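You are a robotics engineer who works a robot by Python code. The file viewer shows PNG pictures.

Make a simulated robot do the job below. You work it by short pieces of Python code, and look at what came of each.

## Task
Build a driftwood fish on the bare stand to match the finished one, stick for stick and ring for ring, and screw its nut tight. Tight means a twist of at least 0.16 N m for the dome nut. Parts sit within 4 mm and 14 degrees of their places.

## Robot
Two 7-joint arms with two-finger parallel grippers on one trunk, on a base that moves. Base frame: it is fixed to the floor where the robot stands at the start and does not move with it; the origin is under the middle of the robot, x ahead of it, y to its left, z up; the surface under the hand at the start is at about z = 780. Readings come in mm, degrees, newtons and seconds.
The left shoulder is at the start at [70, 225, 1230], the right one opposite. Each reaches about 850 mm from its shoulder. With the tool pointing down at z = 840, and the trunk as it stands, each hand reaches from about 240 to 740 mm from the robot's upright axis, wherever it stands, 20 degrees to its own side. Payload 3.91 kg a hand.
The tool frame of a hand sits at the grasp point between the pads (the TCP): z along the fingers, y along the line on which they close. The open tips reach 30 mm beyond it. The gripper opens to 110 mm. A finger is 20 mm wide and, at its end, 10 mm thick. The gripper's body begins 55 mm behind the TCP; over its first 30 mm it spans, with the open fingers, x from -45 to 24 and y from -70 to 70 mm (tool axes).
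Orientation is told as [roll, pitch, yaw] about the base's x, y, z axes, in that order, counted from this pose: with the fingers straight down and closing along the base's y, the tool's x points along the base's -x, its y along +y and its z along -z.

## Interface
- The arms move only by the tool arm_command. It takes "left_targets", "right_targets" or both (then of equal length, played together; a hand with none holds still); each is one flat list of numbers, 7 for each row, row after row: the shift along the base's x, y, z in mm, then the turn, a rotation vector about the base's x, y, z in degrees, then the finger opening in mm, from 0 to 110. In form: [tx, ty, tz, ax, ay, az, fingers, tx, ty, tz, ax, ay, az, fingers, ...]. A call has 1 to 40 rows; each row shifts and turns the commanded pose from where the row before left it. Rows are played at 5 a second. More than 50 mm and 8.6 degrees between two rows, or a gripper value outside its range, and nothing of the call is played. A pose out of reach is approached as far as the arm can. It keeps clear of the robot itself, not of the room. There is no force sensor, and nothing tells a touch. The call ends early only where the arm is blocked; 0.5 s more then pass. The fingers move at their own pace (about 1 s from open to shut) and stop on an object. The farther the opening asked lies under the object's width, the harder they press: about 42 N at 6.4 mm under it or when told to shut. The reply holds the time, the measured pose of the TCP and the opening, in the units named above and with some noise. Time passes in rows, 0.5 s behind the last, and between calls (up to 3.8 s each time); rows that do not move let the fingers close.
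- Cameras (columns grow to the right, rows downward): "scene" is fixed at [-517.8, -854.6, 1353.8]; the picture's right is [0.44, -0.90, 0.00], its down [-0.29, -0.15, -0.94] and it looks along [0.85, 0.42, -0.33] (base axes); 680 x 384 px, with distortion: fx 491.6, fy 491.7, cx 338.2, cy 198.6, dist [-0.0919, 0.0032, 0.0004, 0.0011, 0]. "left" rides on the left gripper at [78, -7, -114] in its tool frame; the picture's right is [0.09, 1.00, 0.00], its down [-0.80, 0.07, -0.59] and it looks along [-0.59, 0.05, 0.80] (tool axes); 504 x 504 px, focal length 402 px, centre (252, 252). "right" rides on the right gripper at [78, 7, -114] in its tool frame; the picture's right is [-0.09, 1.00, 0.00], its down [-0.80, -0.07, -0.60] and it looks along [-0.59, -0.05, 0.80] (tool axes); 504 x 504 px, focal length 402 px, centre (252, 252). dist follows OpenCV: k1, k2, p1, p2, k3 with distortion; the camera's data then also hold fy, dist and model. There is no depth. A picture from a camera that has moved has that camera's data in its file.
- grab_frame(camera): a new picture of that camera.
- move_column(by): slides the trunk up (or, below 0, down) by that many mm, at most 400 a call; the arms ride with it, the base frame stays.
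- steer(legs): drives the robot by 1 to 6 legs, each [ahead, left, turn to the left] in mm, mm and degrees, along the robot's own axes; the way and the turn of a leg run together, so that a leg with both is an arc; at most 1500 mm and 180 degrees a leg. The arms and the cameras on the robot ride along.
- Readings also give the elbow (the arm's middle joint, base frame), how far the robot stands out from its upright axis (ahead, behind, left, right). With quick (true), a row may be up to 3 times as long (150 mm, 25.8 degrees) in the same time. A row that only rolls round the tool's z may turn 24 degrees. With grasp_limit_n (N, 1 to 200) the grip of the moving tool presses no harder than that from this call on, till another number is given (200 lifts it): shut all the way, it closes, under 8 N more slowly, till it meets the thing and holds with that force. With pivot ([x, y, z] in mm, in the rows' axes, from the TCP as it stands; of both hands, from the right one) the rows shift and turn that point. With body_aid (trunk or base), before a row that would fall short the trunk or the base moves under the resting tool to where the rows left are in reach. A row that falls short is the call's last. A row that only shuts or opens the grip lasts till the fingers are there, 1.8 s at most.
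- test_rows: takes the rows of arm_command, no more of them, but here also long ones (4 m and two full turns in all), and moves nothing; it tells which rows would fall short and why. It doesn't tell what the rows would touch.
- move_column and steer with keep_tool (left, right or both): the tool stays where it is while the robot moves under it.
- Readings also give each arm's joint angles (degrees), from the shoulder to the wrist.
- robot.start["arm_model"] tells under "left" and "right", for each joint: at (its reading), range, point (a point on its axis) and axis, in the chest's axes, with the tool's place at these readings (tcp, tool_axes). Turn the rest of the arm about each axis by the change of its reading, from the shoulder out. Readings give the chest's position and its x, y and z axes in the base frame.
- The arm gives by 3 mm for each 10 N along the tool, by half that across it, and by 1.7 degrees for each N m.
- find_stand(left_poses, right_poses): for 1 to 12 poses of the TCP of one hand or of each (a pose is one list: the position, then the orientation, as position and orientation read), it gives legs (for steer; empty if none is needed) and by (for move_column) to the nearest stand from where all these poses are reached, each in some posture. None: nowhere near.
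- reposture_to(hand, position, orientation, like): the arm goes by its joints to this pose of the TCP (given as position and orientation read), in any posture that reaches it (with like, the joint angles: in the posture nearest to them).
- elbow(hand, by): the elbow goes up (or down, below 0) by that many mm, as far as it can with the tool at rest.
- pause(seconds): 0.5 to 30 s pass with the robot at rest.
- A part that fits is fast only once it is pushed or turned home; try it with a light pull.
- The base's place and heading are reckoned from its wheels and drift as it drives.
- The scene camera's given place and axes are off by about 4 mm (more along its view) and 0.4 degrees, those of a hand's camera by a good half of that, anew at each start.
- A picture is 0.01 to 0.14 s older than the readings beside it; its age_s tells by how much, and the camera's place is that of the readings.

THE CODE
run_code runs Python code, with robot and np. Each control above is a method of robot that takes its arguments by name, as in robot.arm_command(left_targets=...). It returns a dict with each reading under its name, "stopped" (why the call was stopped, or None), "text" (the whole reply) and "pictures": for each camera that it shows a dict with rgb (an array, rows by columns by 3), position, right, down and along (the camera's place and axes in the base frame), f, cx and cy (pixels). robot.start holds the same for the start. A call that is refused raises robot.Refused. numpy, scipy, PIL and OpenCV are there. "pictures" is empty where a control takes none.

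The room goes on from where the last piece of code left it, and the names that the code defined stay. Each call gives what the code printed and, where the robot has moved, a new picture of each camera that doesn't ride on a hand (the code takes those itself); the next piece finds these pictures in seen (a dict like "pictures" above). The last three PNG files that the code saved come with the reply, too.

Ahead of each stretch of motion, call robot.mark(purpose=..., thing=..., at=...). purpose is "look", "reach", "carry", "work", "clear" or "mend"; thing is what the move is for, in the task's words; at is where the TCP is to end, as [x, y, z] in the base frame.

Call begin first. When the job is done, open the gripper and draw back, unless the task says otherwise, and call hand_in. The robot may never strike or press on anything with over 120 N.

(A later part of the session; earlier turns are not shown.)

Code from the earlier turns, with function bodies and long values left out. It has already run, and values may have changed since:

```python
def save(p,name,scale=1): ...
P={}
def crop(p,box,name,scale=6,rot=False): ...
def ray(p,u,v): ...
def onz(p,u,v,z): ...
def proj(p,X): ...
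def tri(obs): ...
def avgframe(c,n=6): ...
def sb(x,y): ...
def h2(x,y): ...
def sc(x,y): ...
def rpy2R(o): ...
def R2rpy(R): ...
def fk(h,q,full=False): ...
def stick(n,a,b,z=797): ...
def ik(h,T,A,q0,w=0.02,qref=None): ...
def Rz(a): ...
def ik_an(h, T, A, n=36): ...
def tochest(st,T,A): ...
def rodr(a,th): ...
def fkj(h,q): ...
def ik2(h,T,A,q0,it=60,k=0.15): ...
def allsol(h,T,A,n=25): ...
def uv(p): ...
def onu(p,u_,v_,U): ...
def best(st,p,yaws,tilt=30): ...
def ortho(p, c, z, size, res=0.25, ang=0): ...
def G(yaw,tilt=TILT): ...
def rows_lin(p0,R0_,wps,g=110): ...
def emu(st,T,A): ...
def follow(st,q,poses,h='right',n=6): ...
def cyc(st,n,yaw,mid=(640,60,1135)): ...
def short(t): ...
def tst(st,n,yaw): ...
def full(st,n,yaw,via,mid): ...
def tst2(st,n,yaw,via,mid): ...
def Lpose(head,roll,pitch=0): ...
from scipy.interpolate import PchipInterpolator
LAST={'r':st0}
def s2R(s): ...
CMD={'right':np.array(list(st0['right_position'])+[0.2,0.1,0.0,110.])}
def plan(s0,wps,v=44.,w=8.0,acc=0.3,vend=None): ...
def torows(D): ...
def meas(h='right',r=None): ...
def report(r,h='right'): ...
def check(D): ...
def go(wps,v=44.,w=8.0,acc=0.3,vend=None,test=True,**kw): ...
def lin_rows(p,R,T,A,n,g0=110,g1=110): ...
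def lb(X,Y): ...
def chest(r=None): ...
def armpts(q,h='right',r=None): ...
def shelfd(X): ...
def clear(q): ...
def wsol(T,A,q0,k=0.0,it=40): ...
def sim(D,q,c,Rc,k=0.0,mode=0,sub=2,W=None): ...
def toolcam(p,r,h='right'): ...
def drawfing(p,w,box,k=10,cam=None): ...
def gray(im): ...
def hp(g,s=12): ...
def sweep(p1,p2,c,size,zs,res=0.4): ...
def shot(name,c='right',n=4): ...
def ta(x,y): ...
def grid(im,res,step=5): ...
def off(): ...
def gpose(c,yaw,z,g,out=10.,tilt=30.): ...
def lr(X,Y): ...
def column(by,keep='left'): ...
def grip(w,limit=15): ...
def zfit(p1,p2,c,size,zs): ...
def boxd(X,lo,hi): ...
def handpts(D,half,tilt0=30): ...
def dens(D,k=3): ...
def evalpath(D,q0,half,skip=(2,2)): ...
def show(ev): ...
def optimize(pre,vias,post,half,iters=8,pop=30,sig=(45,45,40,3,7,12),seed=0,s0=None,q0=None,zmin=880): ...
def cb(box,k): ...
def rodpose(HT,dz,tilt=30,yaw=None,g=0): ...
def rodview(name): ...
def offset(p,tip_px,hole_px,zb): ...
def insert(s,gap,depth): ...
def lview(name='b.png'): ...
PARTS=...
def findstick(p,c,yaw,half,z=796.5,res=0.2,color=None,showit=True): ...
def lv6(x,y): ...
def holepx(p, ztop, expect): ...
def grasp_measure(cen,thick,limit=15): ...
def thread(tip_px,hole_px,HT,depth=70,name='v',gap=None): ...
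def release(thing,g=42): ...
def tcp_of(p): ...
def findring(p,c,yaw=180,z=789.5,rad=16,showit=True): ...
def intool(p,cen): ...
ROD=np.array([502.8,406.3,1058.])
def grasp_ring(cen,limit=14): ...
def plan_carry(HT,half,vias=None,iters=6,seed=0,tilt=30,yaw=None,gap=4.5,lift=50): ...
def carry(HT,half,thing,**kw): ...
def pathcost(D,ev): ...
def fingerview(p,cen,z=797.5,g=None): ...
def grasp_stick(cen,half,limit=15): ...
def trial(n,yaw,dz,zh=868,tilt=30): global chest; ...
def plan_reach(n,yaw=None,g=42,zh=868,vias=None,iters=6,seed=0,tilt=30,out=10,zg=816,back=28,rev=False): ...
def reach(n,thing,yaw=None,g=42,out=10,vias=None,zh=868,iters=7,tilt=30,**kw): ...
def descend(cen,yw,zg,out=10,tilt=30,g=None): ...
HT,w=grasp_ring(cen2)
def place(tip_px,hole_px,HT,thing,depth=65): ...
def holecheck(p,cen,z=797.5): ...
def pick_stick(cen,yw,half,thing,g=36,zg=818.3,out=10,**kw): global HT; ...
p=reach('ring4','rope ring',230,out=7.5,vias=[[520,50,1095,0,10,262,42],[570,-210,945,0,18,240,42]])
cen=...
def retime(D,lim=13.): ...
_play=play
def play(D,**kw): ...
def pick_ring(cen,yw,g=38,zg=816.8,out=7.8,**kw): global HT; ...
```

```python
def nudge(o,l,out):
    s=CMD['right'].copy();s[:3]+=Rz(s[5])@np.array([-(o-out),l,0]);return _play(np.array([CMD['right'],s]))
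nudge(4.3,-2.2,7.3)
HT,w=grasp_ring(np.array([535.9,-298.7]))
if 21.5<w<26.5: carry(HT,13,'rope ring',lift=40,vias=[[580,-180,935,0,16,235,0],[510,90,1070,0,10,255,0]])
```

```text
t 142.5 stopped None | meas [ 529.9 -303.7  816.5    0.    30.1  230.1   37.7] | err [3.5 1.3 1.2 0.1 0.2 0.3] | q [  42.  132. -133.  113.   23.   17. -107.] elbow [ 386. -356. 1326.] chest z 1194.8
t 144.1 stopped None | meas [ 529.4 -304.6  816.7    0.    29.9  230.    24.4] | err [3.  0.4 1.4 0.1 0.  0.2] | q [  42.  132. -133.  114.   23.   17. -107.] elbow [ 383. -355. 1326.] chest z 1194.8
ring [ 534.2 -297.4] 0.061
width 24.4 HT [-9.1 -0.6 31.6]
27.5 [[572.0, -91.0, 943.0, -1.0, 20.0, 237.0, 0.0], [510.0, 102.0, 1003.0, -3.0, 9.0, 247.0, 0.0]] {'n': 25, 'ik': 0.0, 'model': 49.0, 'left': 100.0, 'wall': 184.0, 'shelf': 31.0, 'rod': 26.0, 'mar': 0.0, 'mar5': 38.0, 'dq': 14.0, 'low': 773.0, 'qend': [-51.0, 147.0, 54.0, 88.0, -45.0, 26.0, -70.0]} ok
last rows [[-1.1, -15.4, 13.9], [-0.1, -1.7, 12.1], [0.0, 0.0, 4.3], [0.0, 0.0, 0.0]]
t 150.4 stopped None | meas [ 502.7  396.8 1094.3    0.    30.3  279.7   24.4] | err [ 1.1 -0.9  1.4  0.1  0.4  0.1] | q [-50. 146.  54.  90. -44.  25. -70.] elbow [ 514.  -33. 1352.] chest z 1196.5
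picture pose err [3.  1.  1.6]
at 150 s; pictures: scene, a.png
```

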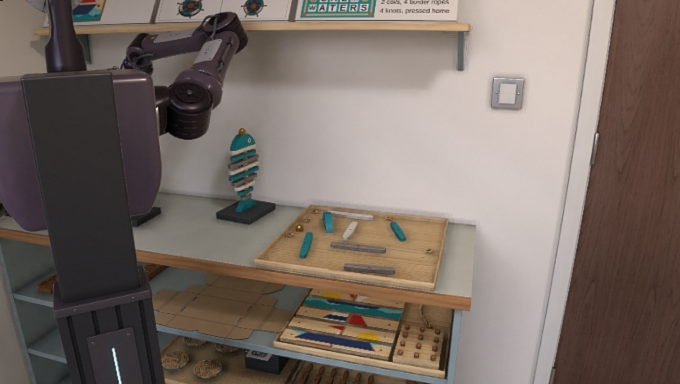

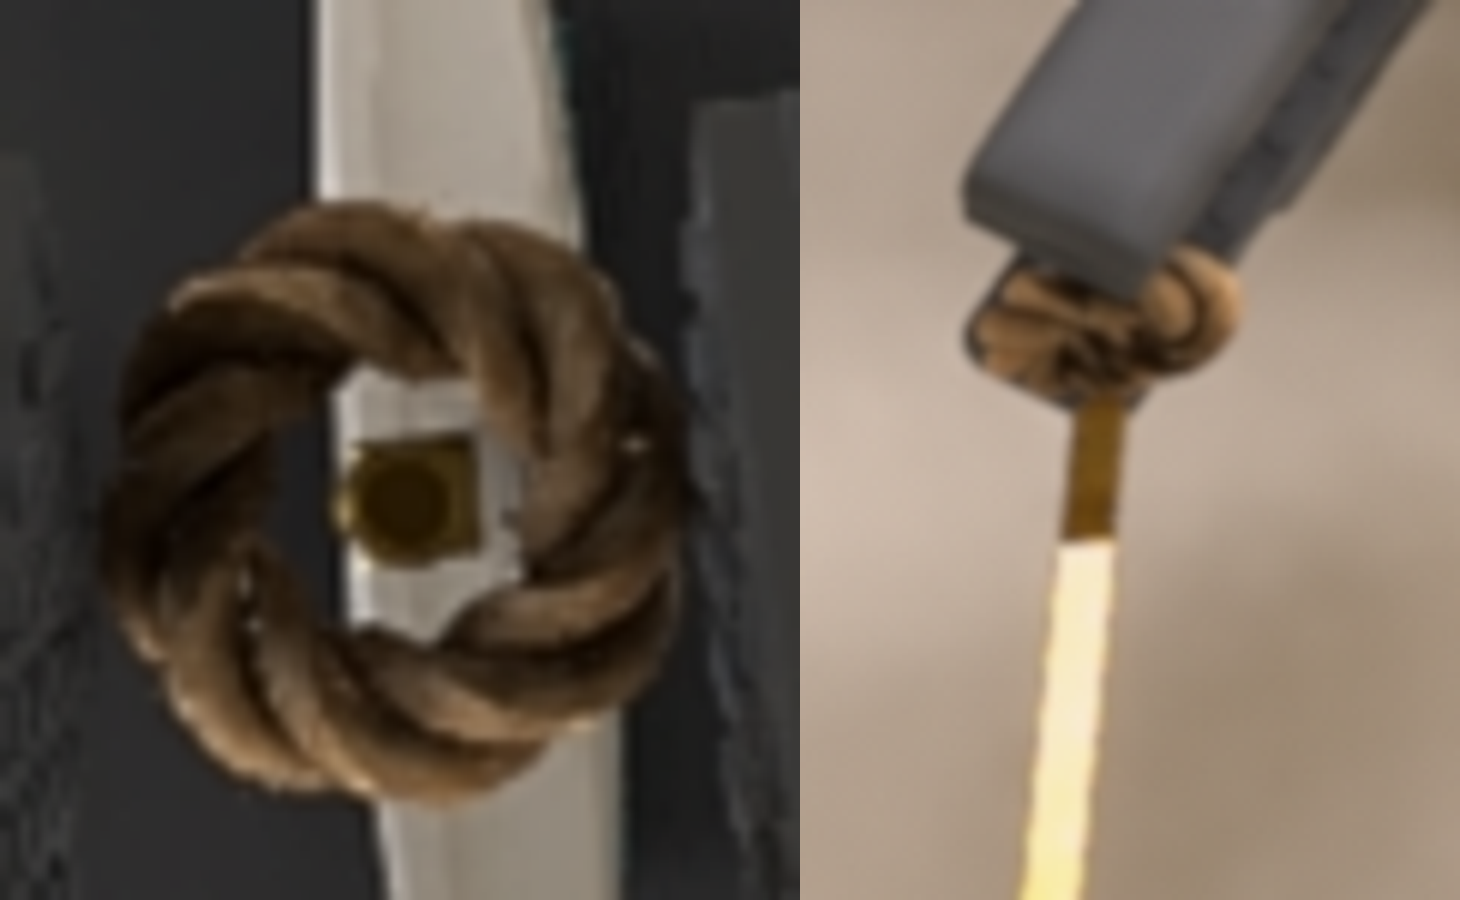

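```python
place((401,500),(396,503),HT,'rope ring')
```

```text
tip [ 502.9  407.2 1057. ] corr [-0.1  0.1 -0. ] gap 4.4
t 152.9 stopped None | meas [ 502.9  398.6 1024.7   -0.2   30.2  279.8   23.2] | err [ 1.3  0.9  1.3 -0.1  0.3  0.2] | q [-57. 145.  51.  92. -39.  19. -70.] elbow [ 527.  -19. 1322.] chest z 1194.0
t 153.7 stopped None | meas [ 503.2  398.3 1024.8   -0.2   30.2  279.7   42. ] | err [ 1.6  0.6  1.4 -0.1  0.3  0.1] | q [-57. 145.  51.  92. -39.  19. -70.] elbow [ 527.  -19. 1322.] chest z 1194.0
at 154 s; pictures: scene, a.png
```

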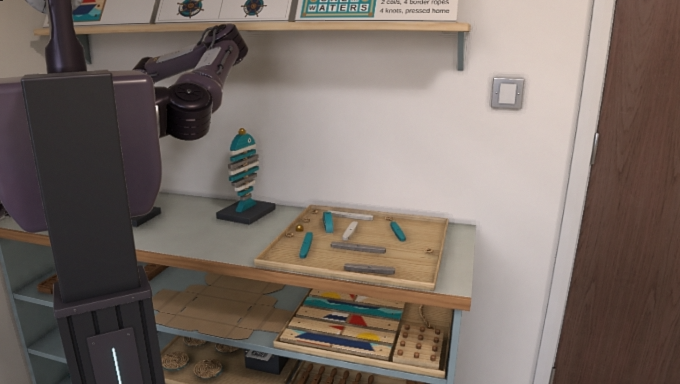

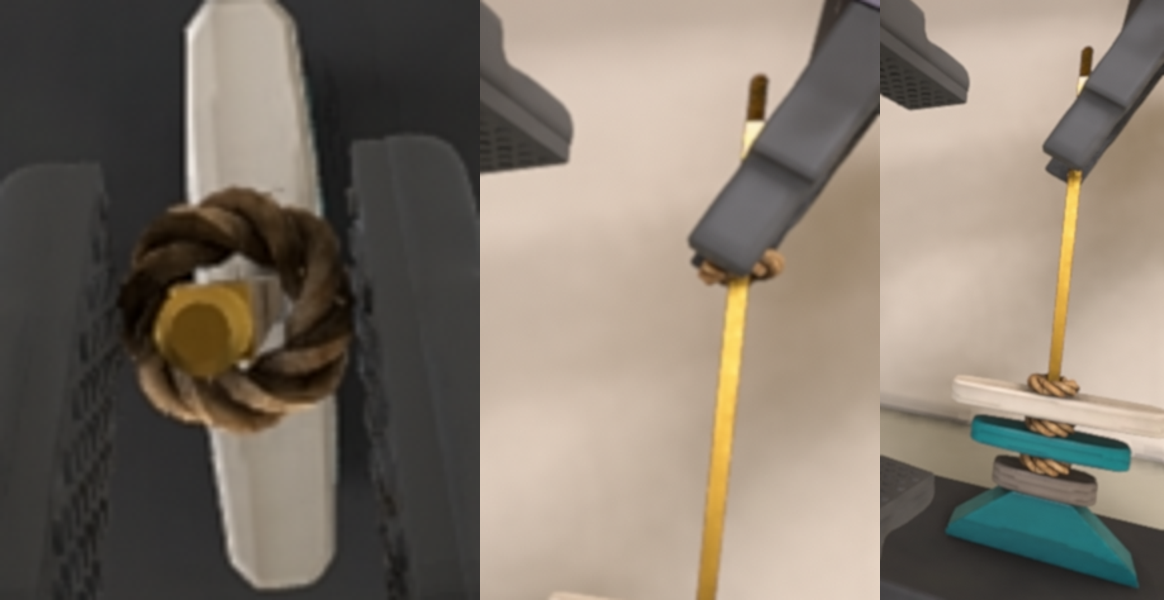

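```python
PARTS['grey_M']=((501,-442),285.5,63)
p=reach('grey_M','mid-length grey stick',vias=[[515,60,1100,0,8,285,42],[560,-260,935,0,20,288,42]],rev=True)
if p: cen,yw=findstick(p,PARTS['grey_M'][0],PARTS['grey_M'][1],63,z=797.5)
```

```text
grey_M 285.5 32.8 [[526.0, -9.0, 1092.0, -3.0, 7.0, 308.0], [560.0, -244.0, 969.0, -7.0, 19.0, 290.0]] {'n': 24, 'ik': 0.0, 'model': 79.0, 'wall': 184.0, 'shelf': 41.0, 'rod': 38.0, 'dq': 15.0} grasp q [  54.  122. -147.   75.   13.   62. -157.] ok
and back: ok
t 159.5 stopped None | meas [ 507.4 -449.7  869.2    0.2   30.2  285.9   42. ] | err [3.7 1.9 1.2 0.2 0.2 0.4] | q [  48.  131. -131.   80.  -12.   65. -174.] elbow [ 380. -367. 1308.] chest z 1195.2
hole [ 501.9 -441.9] yaw 285.5 mid-line off -0.4 width 22.2 60
at 160 s; pictures: scene, a.png
```

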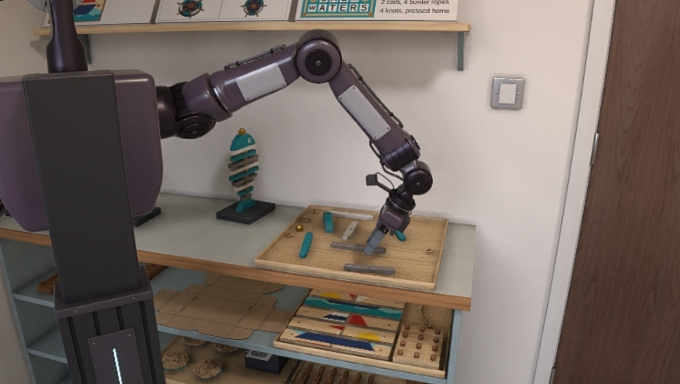

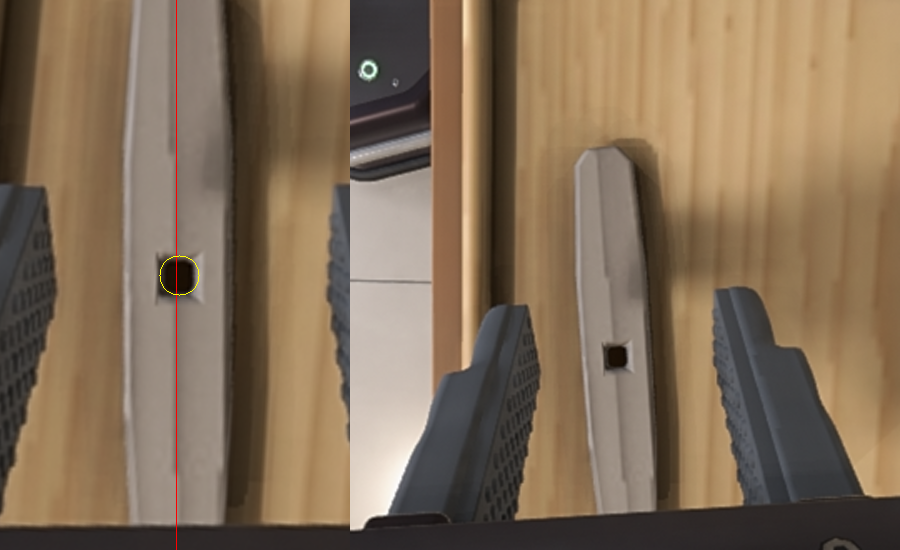

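```python
TOFF=np.array([2.6,0.4,1.3,0.1,0.1,0.3,0])
def descend(cen,yw,zg,out=10,tilt=30,g=None):
    tg=gpose(cen,yw,zg,g or CMD['right'][6],out,tilt)-TOFF
    w=tg.copy();w[2]+=0.45*(CMD['right'][2]-tg[2])
    D=plan(CMD['right'],[w,tg],v=20,acc=0.5,vend=0.25);D[1:,6]=tg[6]
    c=check(D)
    if c!='ok': print('NOT PLAYED',c);return None
    return play(D)
pick_stick(cen,yw,63,'mid-length grey stick',vias=[[560,-230,945,0,18,285,0],[505,90,1075,0,10,275,0]])
```

```text
t 161.0 stopped None | meas [ 505.1 -450.2  817.6   -0.3   30.3  285.1   36.3] | err [ 3.1  1.7  0.6 -0.2  0.4 -0.1] | q [  57.  125. -142.   76.   -5.   62. -169.] elbow [ 394. -376. 1273.] chest z 1195.1
outboard 8.7 lateral -1.3 z 817.4/817.6
hole [ 501.9 -442.2] -0.79
t 162.6 stopped None | meas [ 505.1 -451.   817.7   -0.2   30.1  285.3   21.4] | err [ 3.1  0.9  0.7 -0.1  0.2  0.1] | q [  56.  125. -142.   76.   -4.   62. -169.] elbow [ 394. -377. 1272.] chest z 1195.1
width 21.4 HT [-8.5 -0.  33.2] contrast -0.86
31.0 [[521.0, -125.0, 933.0, -2.0, 19.0, 286.0, 0.0], [513.0, 140.0, 1066.0, -0.0, 9.0, 280.0, 0.0]] {'n': 28, 'ik': 0.0, 'model': 55.0, 'left': 100.0, 'wall': 185.0, 'shelf': 31.0, 'rod': 14.0, 'mar': 0.0, 'mar5': 39.0, 'dq': 12.0, 'low': 775.0, 'qend': [-51.0, 147.0, 53.0, 89.0, -45.0, 26.0, -70.0]} ok
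last rows [[-1.1, -16.0, 13.9], [-0.2, -2.0, 12.2], [0.0, 0.0, 4.5], [0.0, 0.0, 0.0]]
t 169.0 stopped None | meas [ 504.7  398.6 1095.3    0.    30.   279.5   21.4] | err [ 3.4  2.3  1.4  0.1  0.1 -0.1] | q [-49. 146.  52.  90. -44.  26. -69.] elbow [ 511.  -33. 1356.] chest z 1194.5
picture pose err [3.4 2.7 1.4]
at 169 s; pictures: scene, a.png
```

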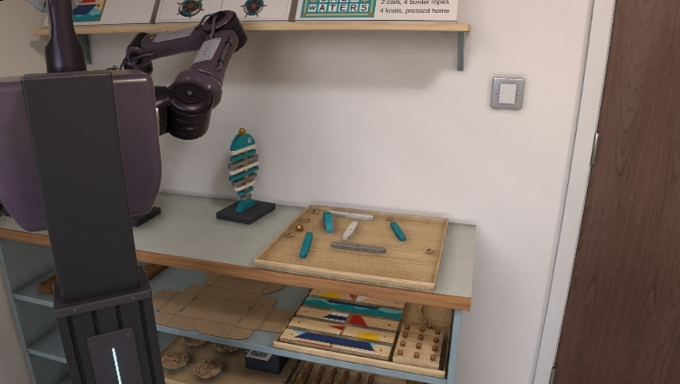

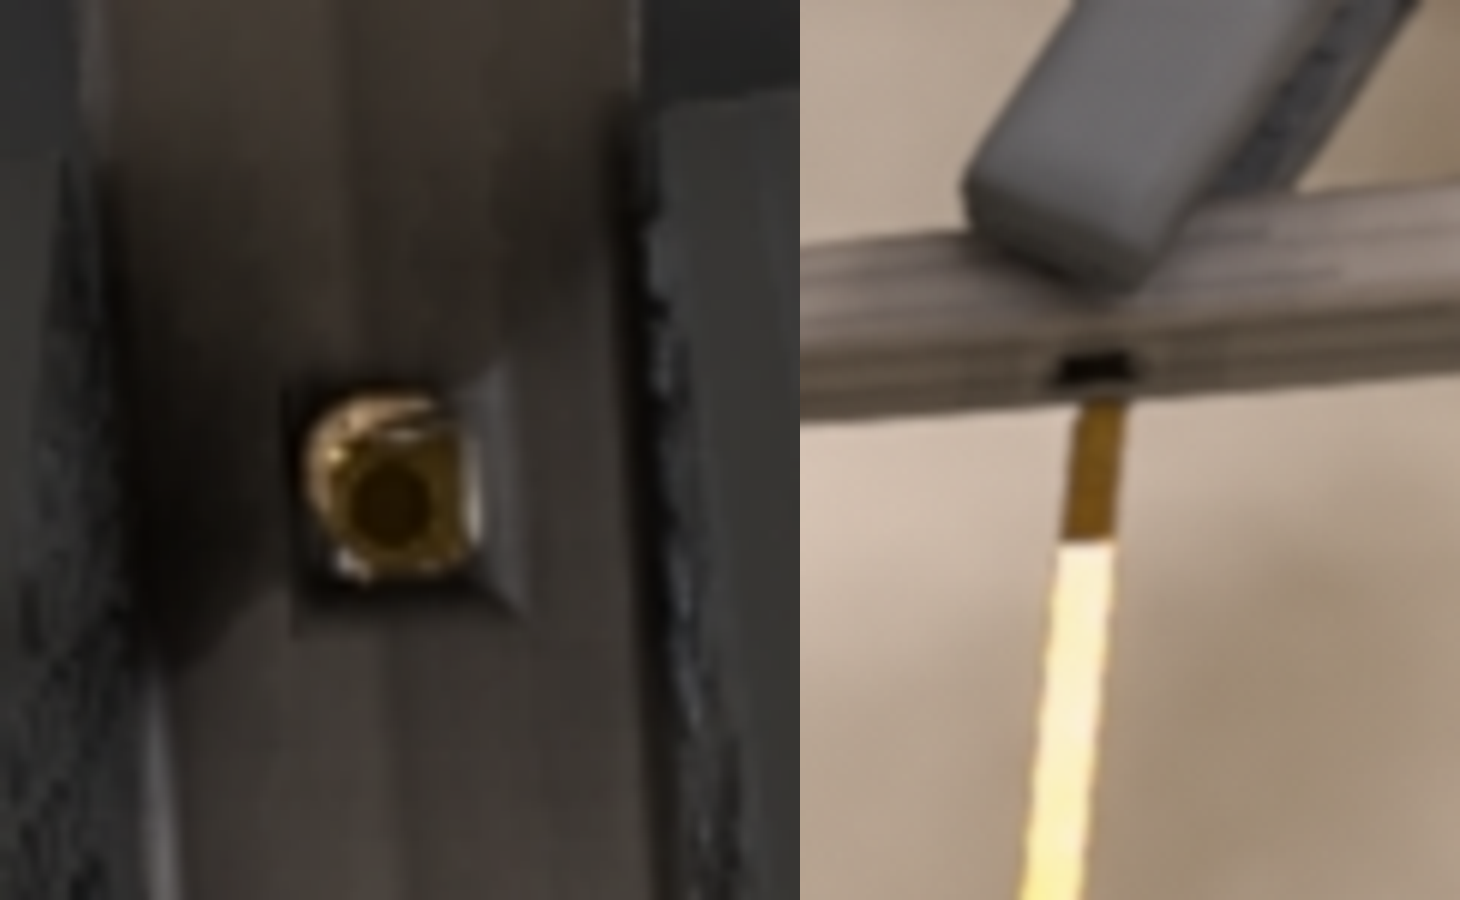

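```python
place((390,502),(378,502),HT,'mid-length grey stick')
```

```text
tip [ 502.6  407.2 1057. ] corr [ 0.2 -0.1 -0. ] gap 4.4
t 171.5 stopped None | meas [ 502.4  397.5 1024.6    0.    30.1  279.6   21.4] | err [0.9 1.3 0.  0.1 0.2 0. ] | q [-56. 145.  51.  93. -38.  18. -69.] elbow [ 525.  -23. 1326.] chest z 1194.6
t 172.5 stopped None | meas [ 502.6  397.2 1024.5    0.    30.   279.9   41.7] | err [ 1.1  1.  -0.1  0.1  0.1  0.3] | q [-56. 145.  51.  92. -38.  19. -70.] elbow [ 525.  -23. 1326.] chest z 1194.6
at 173 s; pictures: scene, a.png
```

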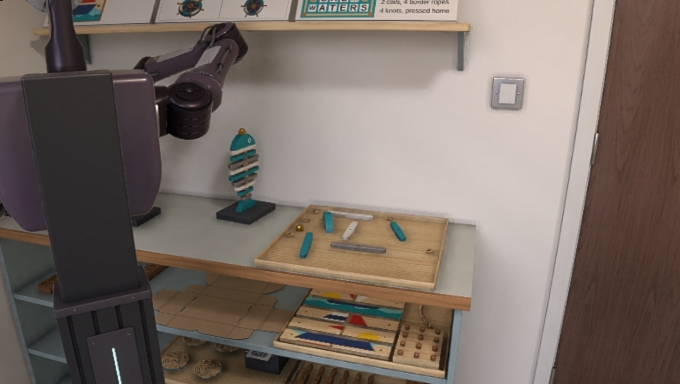

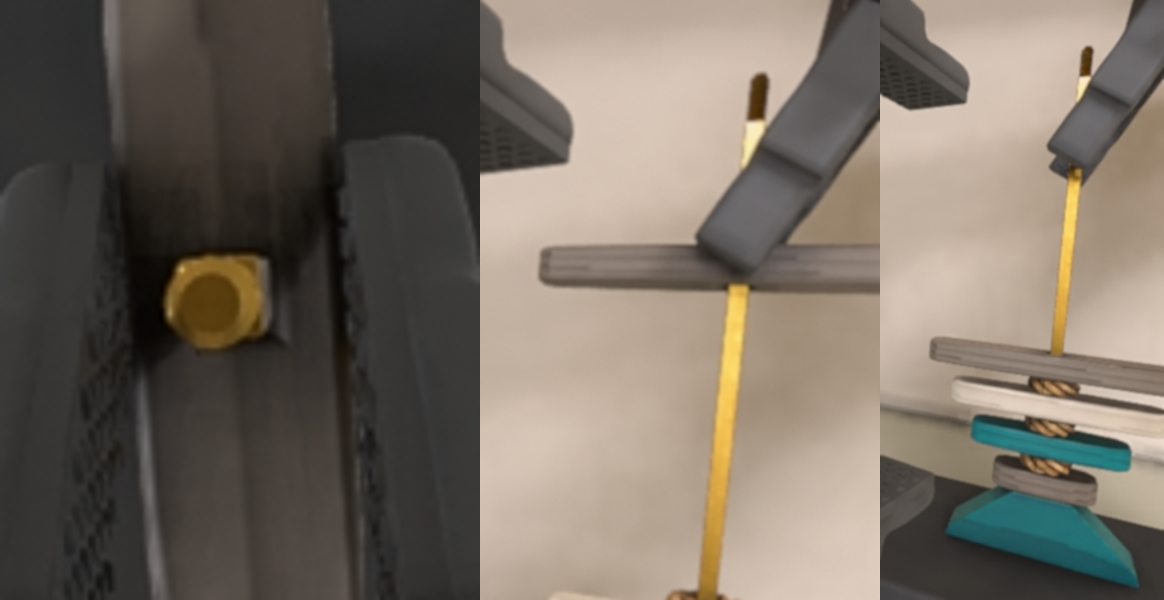

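```python
PARTS['ring2']=((603,-147),None,13)
p=reach('ring2','rope ring',275,out=7.8,vias=[[510,130,1080,0,8,275,42],[560,-70,955,0,20,275,42]],rev=True)
if p: cen=findring(p,PARTS['ring2'][0],275)
```

```text
ring2 275 26.9 [[494.0, 85.0, 1036.0, -1.0, 3.0, 249.0], [574.0, -49.0, 977.0, 6.0, 2.0, 293.0]] {'n': 21, 'ik': 0.0, 'model': 54.0, 'wall': 184.0, 'shelf': 47.0, 'rod': 38.0, 'dq': 14.0} grasp q [  30.  117.  -94.  107.   -3.   29. -129.] ok
and back: ok
t 177.7 stopped None | meas [ 604.9 -154.6  869.2    0.2   30.4  275.3   41.7] | err [1.2 0.2 1.2 0.2 0.4 0.3] | q [  42.  127.  -94.  112.  -18.   32. -133.] elbow [ 412. -348. 1316.] chest z 1194.4
ring [ 601.4 -148.6] 0.068
at 178 s; pictures: scene, a.png
```

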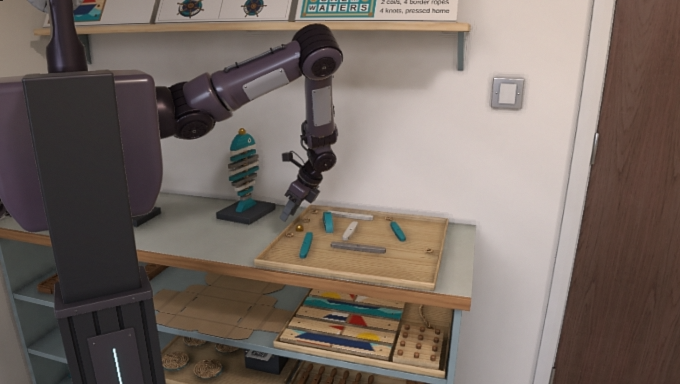

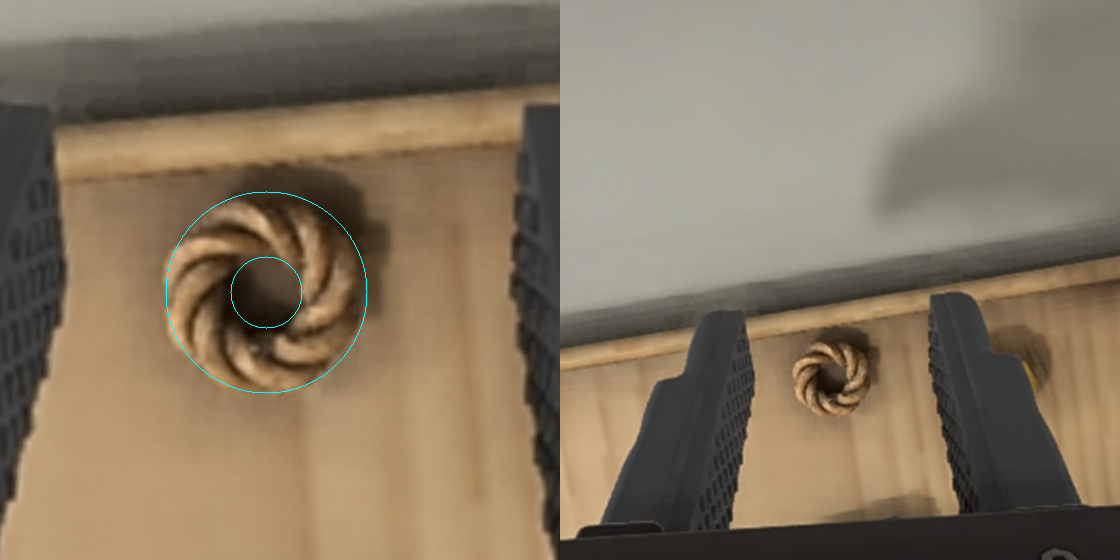

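```python
def pick_ring(cen,yw,g=38,zg=816.8,out=7.8,omax=11.3,**kw):
    global HT
    r=descend(cen,yw,zg,out=out,g=g)
    if not r: return
    p=shot('g');c2=findring(p,cen,yw,rad=8);o,l=intool(p,c2)
    if not 4.8<o<omax or abs(l)>3.5 or not 814<meas()[2]<818.6 or np.linalg.norm(c2-cen)>3.5: print('CHECK');return
    HT,w=grasp_ring(c2)
    if not 21.5<w<26.5: print('CHECK width');return
    return carry(HT,13,'rope ring',**kw)
pick_ring(cen,280,g=36,zg=816.3,out=10.3,lift=45,vias=[[555,-40,940,0,14,275,0],[505,150,1060,0,12,272,0]])
```

```text
t 179.2 stopped None | meas [ 602.7 -157.7  817.    -0.1   30.4  279.7   35.5] | err [2.1 1.5 2.  0.  0.5 0. ] | q [  41.  118.  -99.  106.  -13.   32. -138.] elbow [ 446. -336. 1287.] chest z 1194.4
ring [ 602.2 -150. ] 0.064
outboard 8.3 lateral -0.0 z 816.4/817.0
t 180.5 stopped None | meas [ 603.  -157.9  818.4   -0.3   30.1  279.7   25.1] | err [ 2.4  1.3  3.4 -0.2  0.2  0. ] | q [  40.  118.  -99.  106.  -13.   32. -138.] elbow [ 445. -338. 1288.] chest z 1194.4
ring [ 601.2 -149.3] 0.054
width 25.1 HT [-9.3 -0.3 32.3]
24.3 [[548.0, -56.0, 986.0, -1.0, 11.0, 287.0, 0.0], [494.0, 167.0, 1076.0, -2.0, 13.0, 271.0, 0.0]] {'n': 22, 'ik': 0.0, 'model': 58.0, 'left': 100.0, 'wall': 185.0, 'shelf': 31.0, 'rod': 28.0, 'mar': 0.0, 'mar5': 29.0, 'dq': 14.0, 'low': 773.0, 'qend': [-51.0, 147.0, 54.0, 88.0, -45.0, 26.0, -70.0]} ok
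last rows [[-0.9, -16.0, 13.9], [-0.1, -1.9, 12.2], [0.0, 0.0, 4.2], [0.0, 0.0, 0.0]]
t 185.8 stopped None | meas [ 503.4  398.2 1095.3   -0.1   29.9  279.6   25.1] | err [2.  0.8 1.7 0.  0.  0. ] | q [-50. 146.  53.  90. -44.  26. -69.] elbow [ 512.  -32. 1356.] chest z 1196.0
picture pose err [3.3 1.4 3. ]
at 186 s; pictures: scene, a.png
```

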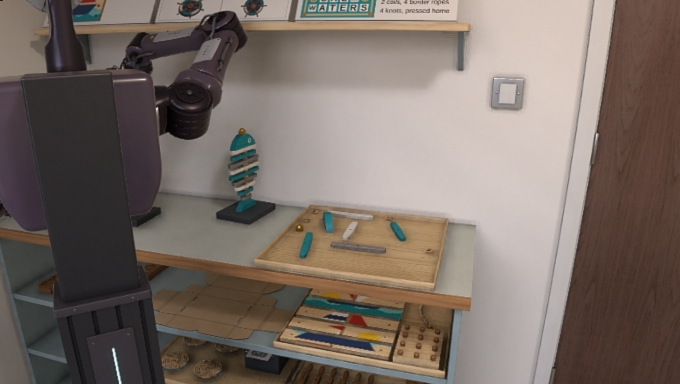

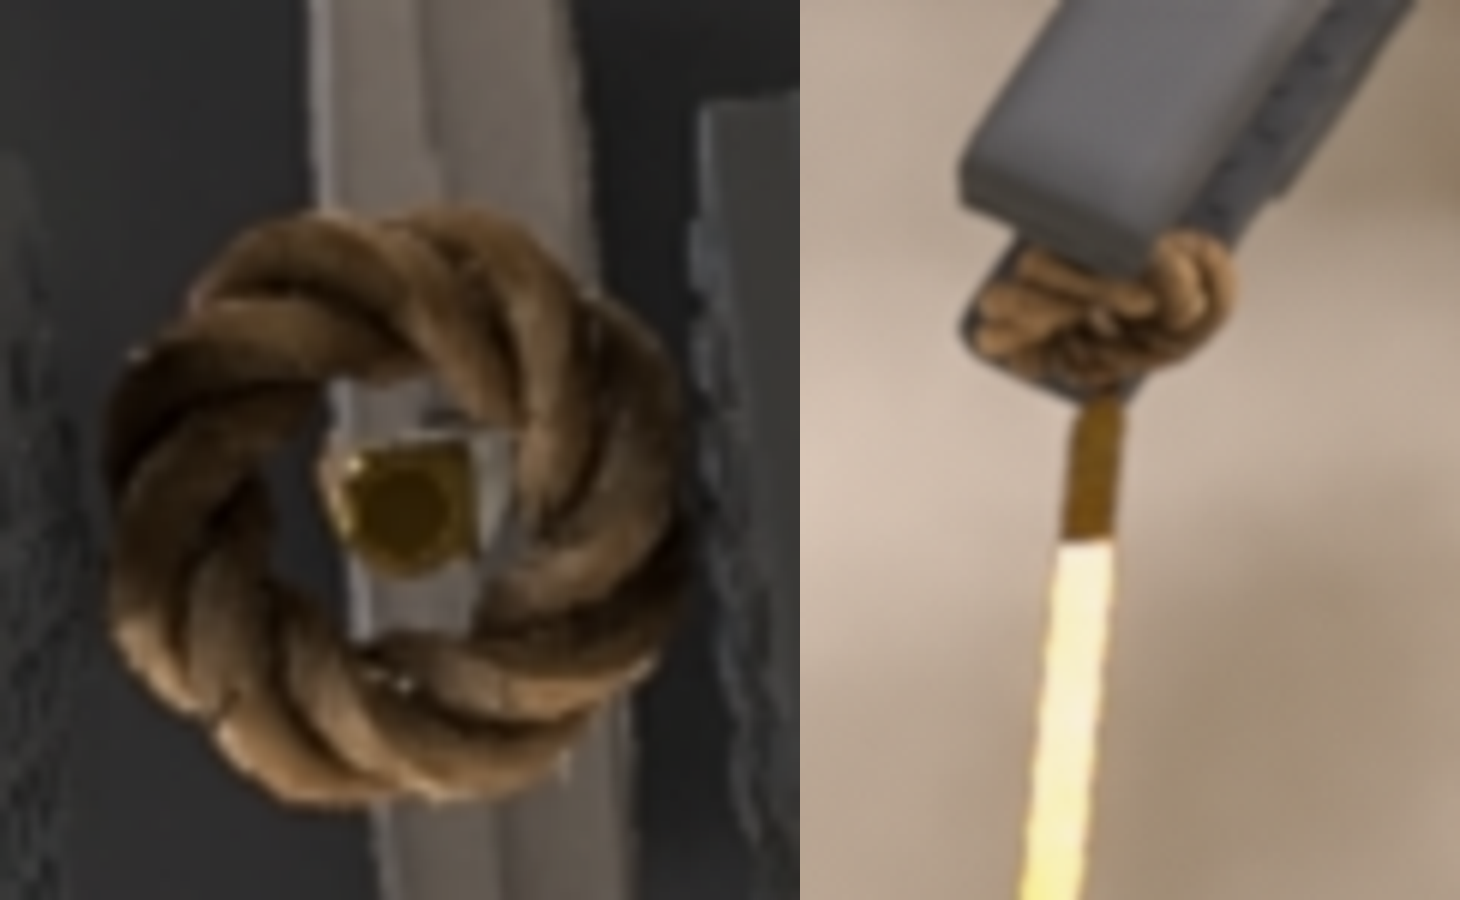

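```python
place((403,510),(398,508),HT,'rope ring')
```

```text
tip [ 502.9  406.6 1057. ] corr [-0.1 -0.2 -0. ] gap 4.7
t 188.3 stopped None | meas [ 504.2  397.5 1024.4   -0.3   30.1  279.7   25.1] | err [ 2.9  0.3  0.5 -0.2  0.2  0.1] | q [-57. 145.  51.  92. -39.  19. -70.] elbow [ 527.  -23. 1323.] chest z 1195.8
t 189.1 stopped None | meas [ 504.5  397.1 1024.5   -0.2   29.9  279.6   42. ] | err [ 3.2 -0.1  0.6 -0.1  0.   0. ] | q [-57. 145.  51.  92. -39.  19. -70.] elbow [ 527.  -23. 1323.] chest z 1195.8
at 189 s; pictures: scene, a.png
```

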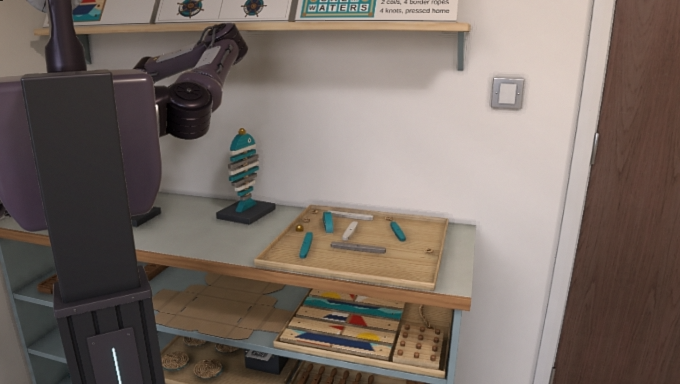

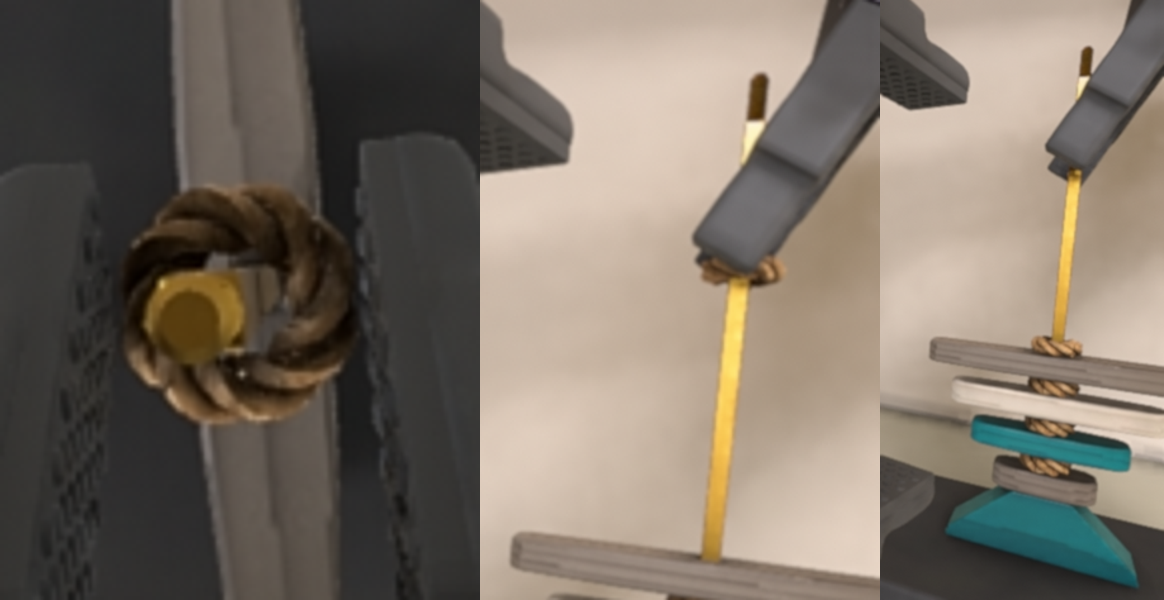

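```python
PARTS['teal_L']=((559,-226),202,77)
p=reach('teal_L','long teal stick',vias=[[515,80,1080,0,10,245,42],[585,-130,940,0,18,212,42]],rev=True)
if p: cen,yw=findstick(p,PARTS['teal_L'][0],202,77,z=797.5)
```

```text
teal_L 202 28.4 [[532.0, 133.0, 1103.0, -1.0, 10.0, 264.0], [599.0, -114.0, 945.0, 4.0, 10.0, 209.0]] {'n': 21, 'ik': 0.0, 'model': 48.0, 'wall': 178.0, 'shelf': 40.0, 'rod': 35.0, 'dq': 17.0} grasp q [  32.  126. -119.  128.   22.  -15.  -79.] ok
and back: ok
t 194.6 stopped None | meas [ 553.6 -230.3  868.5    0.3   30.4  202.3   42. ] | err [ 3.9 -0.6  0.5  0.3  0.4  0.3] | q [  43.  144. -116.  135.    5.   -9.  -82.] elbow [ 331. -358. 1358.] chest z 1194.9
hole [ 558.7 -230.3] yaw 201.8 mid-line off -0.2 width 22.0 60
at 195 s; pictures: scene, a.png
```

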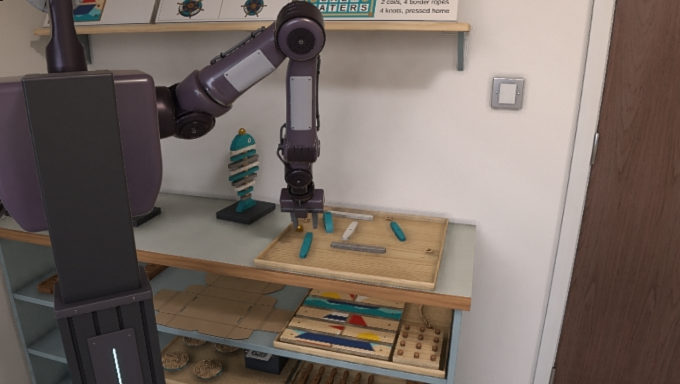

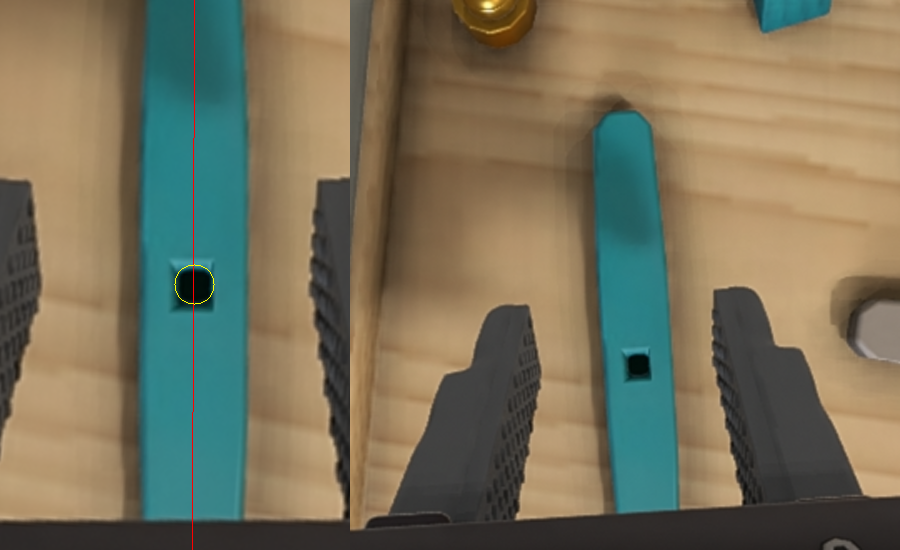

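```python
pick_stick(cen,yw,77,'long teal stick',g=42,vias=[[560,-110,950,0,20,225,0],[490,110,1085,0,18,255,0]],iters=8)
```

```text
t 196.1 stopped None | meas [ 548.8 -233.8  817.3    0.1   30.3  201.7   42. ] | err [2.  0.6 0.3 0.2 0.4 0.2] | q [  41.  130. -124.  128.   18.  -14.  -83.] elbow [ 393. -352. 1325.] chest z 1196.0
outboard 9.8 lateral -0.4 z 818.3/817.3
hole [ 559.4 -229.7] -1.43
t 198.2 stopped None | meas [ 550.6 -233.3  817.5   -0.1   30.1  201.6   21.9] | err [3.8 1.1 0.5 0.  0.2 0.1] | q [  40.  130. -124.  128.   18.  -14.  -82.] elbow [ 393. -352. 1325.] chest z 1196.0
width 21.9 HT [-9.  0. 33.] contrast -1.53
27.0 [[583.0, -124.0, 934.0, 0.0, 12.0, 230.0, 0.0], [525.0, 76.0, 1058.0, 0.0, 8.0, 261.0, 0.0]] {'n': 25, 'ik': 0.0, 'model': 48.0, 'left': 100.0, 'wall': 185.0, 'shelf': 31.0, 'rod': 12.0, 'mar': 0.0, 'mar5': 38.0, 'dq': 13.0, 'low': 775.0, 'qend': [-52.0, 147.0, 54.0, 88.0, -45.0, 26.0, -70.0]} ok
last rows [[-1.1, -15.3, 13.9], [-0.1, -1.6, 12.1], [0.0, 0.0, 4.3], [0.0, 0.0, 0.0]]
t 204.1 stopped None | meas [ 502.6  397.4 1094.7   -0.1   30.3  279.9   21.9] | err [1.4 0.6 0.6 0.  0.4 0.3] | q [-49. 146.  52.  90. -44.  26. -69.] elbow [ 512.  -34. 1355.] chest z 1193.8
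picture pose err [2.7 1.2 2.5]
at 204 s; pictures: scene, a.png
```

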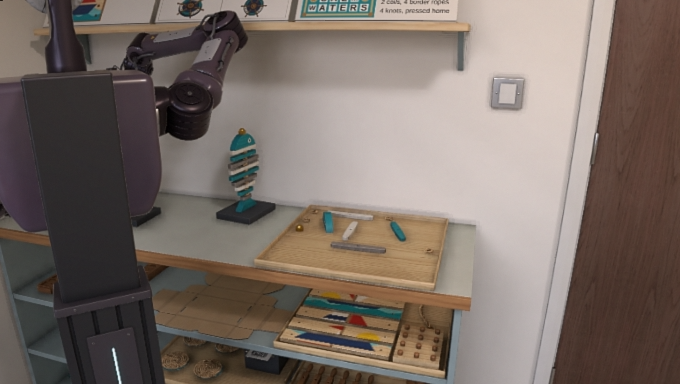

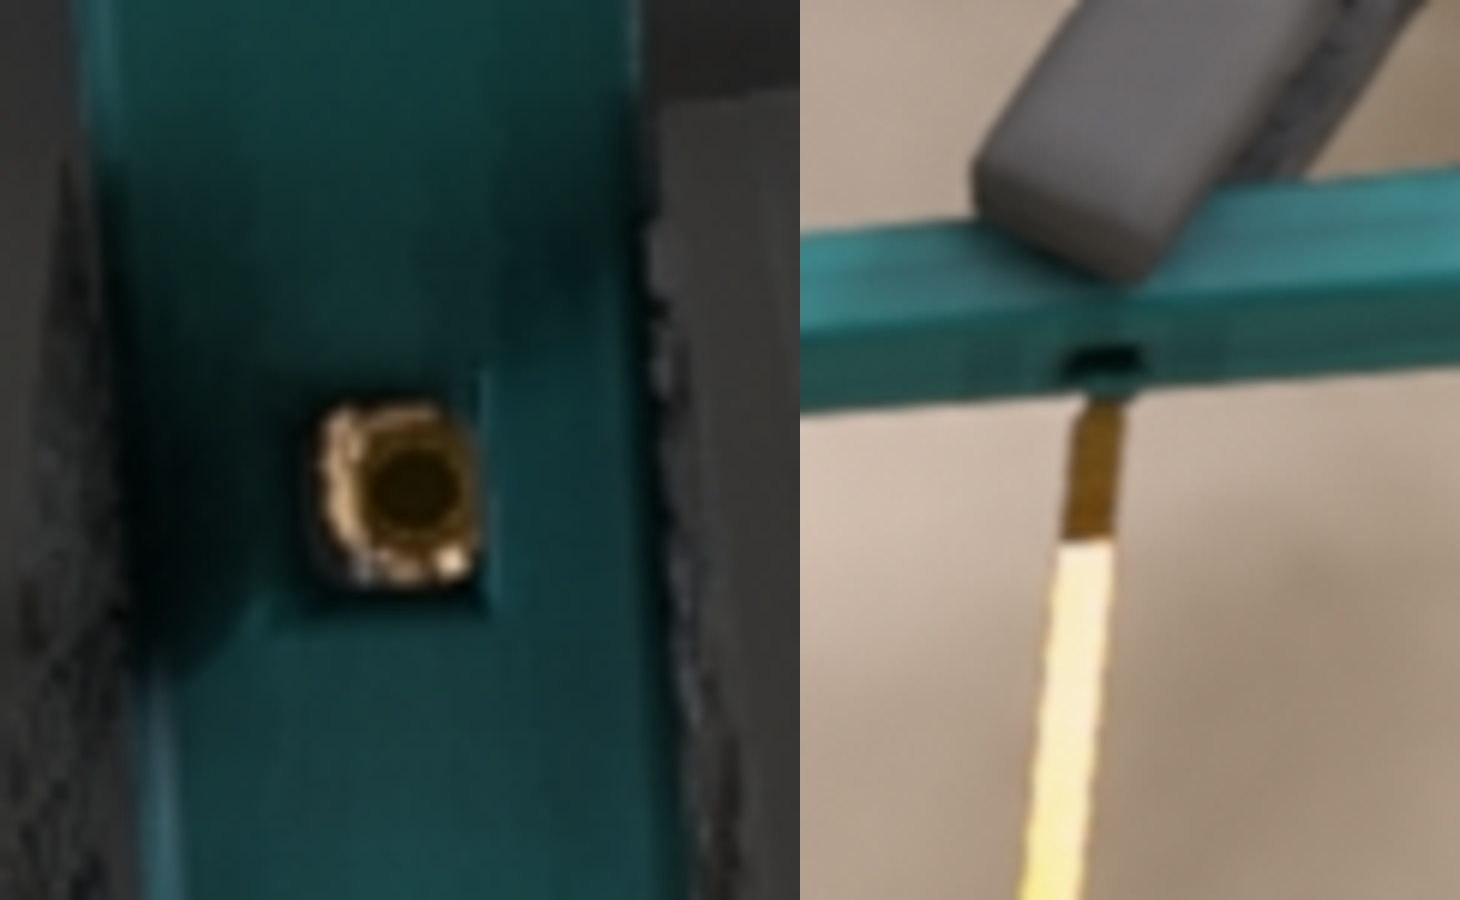

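```python
place((411,489),(399,493),HT,'long teal stick')
```

```text
tip [ 502.4  407.  1057. ] corr [ 0.2  0.1 -0. ] gap 3.6
t 206.7 stopped None | meas [ 502.8  397.5 1026.7   -0.1   30.3  279.9   21.9] | err [1.4 0.5 1.2 0.  0.4 0.3] | q [-56. 145.  51.  92. -38.  19. -70.] elbow [ 526.  -23. 1325.] chest z 1194.1
t 207.5 stopped None | meas [ 502.9  397.4 1027.    -0.1   30.3  279.9   41.9] | err [1.5 0.4 1.5 0.  0.4 0.3] | q [-56. 145.  51.  92. -38.  19. -70.] elbow [ 527.  -20. 1328.] chest z 1194.1
at 208 s; pictures: scene, a.png
```

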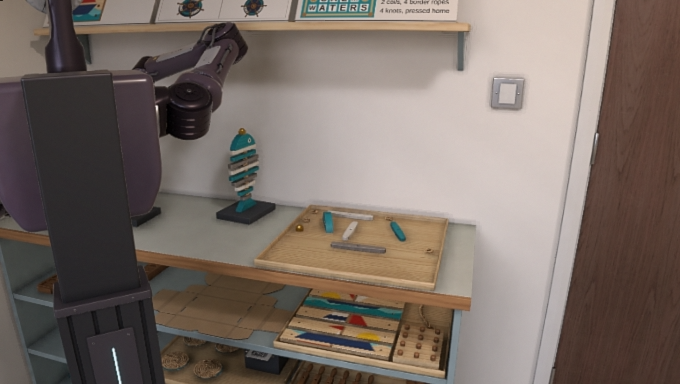

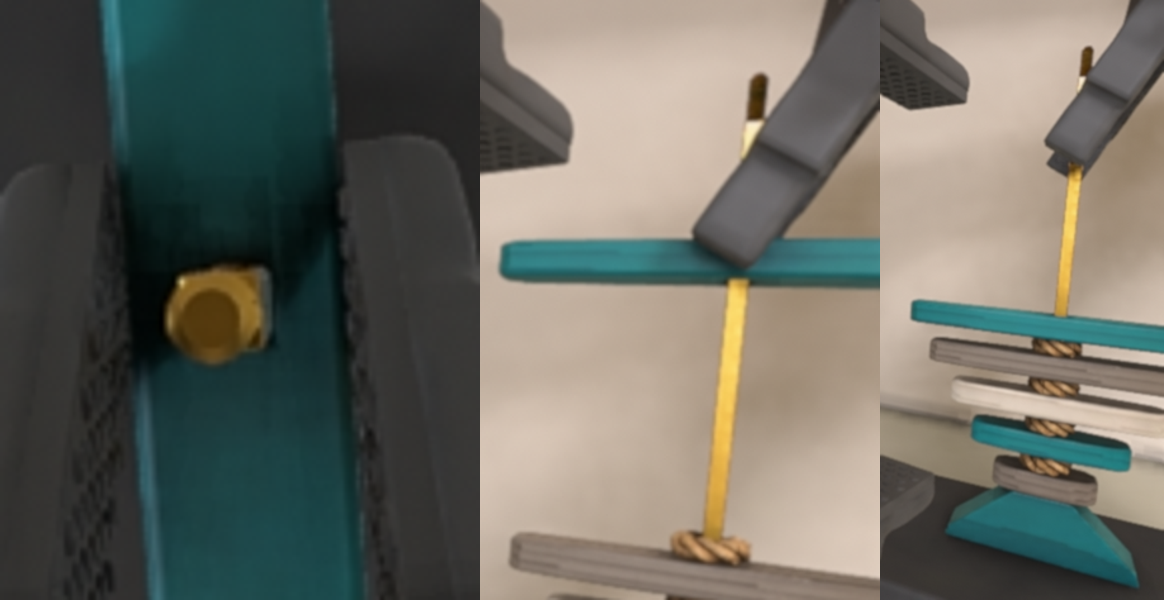

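```python
q=P['lv']
def lv3(x,y): 
    X=280+(x-880)/284*224;Y=30+y/600*474;return (Y-.5,504-X-.5)
Ur=uv(ROD)[0]
for n,(x,y) in dict(tip=(1087,47),tealL_top=(1061,316),greyM_top=(1057,352),tealL_bot=(1060,338)).items(): print(n,onu(q,*lv3(x,y),Ur-(0 if n=='tip' else 10)).round(1))
PARTS['ring1']=((726,-135),None,13)
p=reach('ring1','rope ring',272,out=7.8,vias=[[505,120,1060,0,8,270,42],[610,-60,965,0,15,272,42]],rev=True,zh=872)
if p: cen=findring(p,PARTS['ring1'][0],272);save(p,'b.png',1.6)
```

```text
tip [ 502.1  401.6 1058.4]
tealL_top [492.3 399.9 924.3]
greyM_top [492.2 400.1 906.3]
tealL_bot [492.3 399.4 913.4]
ring1 272 27.9 [[546.0, 40.0, 1096.0, -0.0, 3.0, 274.0], [611.0, -70.0, 970.0, -1.0, 6.0, 279.0]] {'n': 20, 'ik': 0.0, 'model': 62.0, 'wall': 64.0, 'shelf': 41.0, 'rod': 36.0, 'dq': 16.0} grasp q [  21.  105.  -77.   82.  -10.   40. -124.] ok
and back: ok
t 212.9 stopped None | meas [ 729.3 -141.1  873.4    0.2   30.1  272.4   41.9] | err [3.  1.7 1.4 0.2 0.1 0.4] | q [  34.  112.  -78.   88.  -24.   42. -129.] elbow [ 476. -315. 1271.] chest z 1193.9
ring [ 724.4 -133.2] 0.067
at 213 s; pictures: scene, a.png, b.png
```

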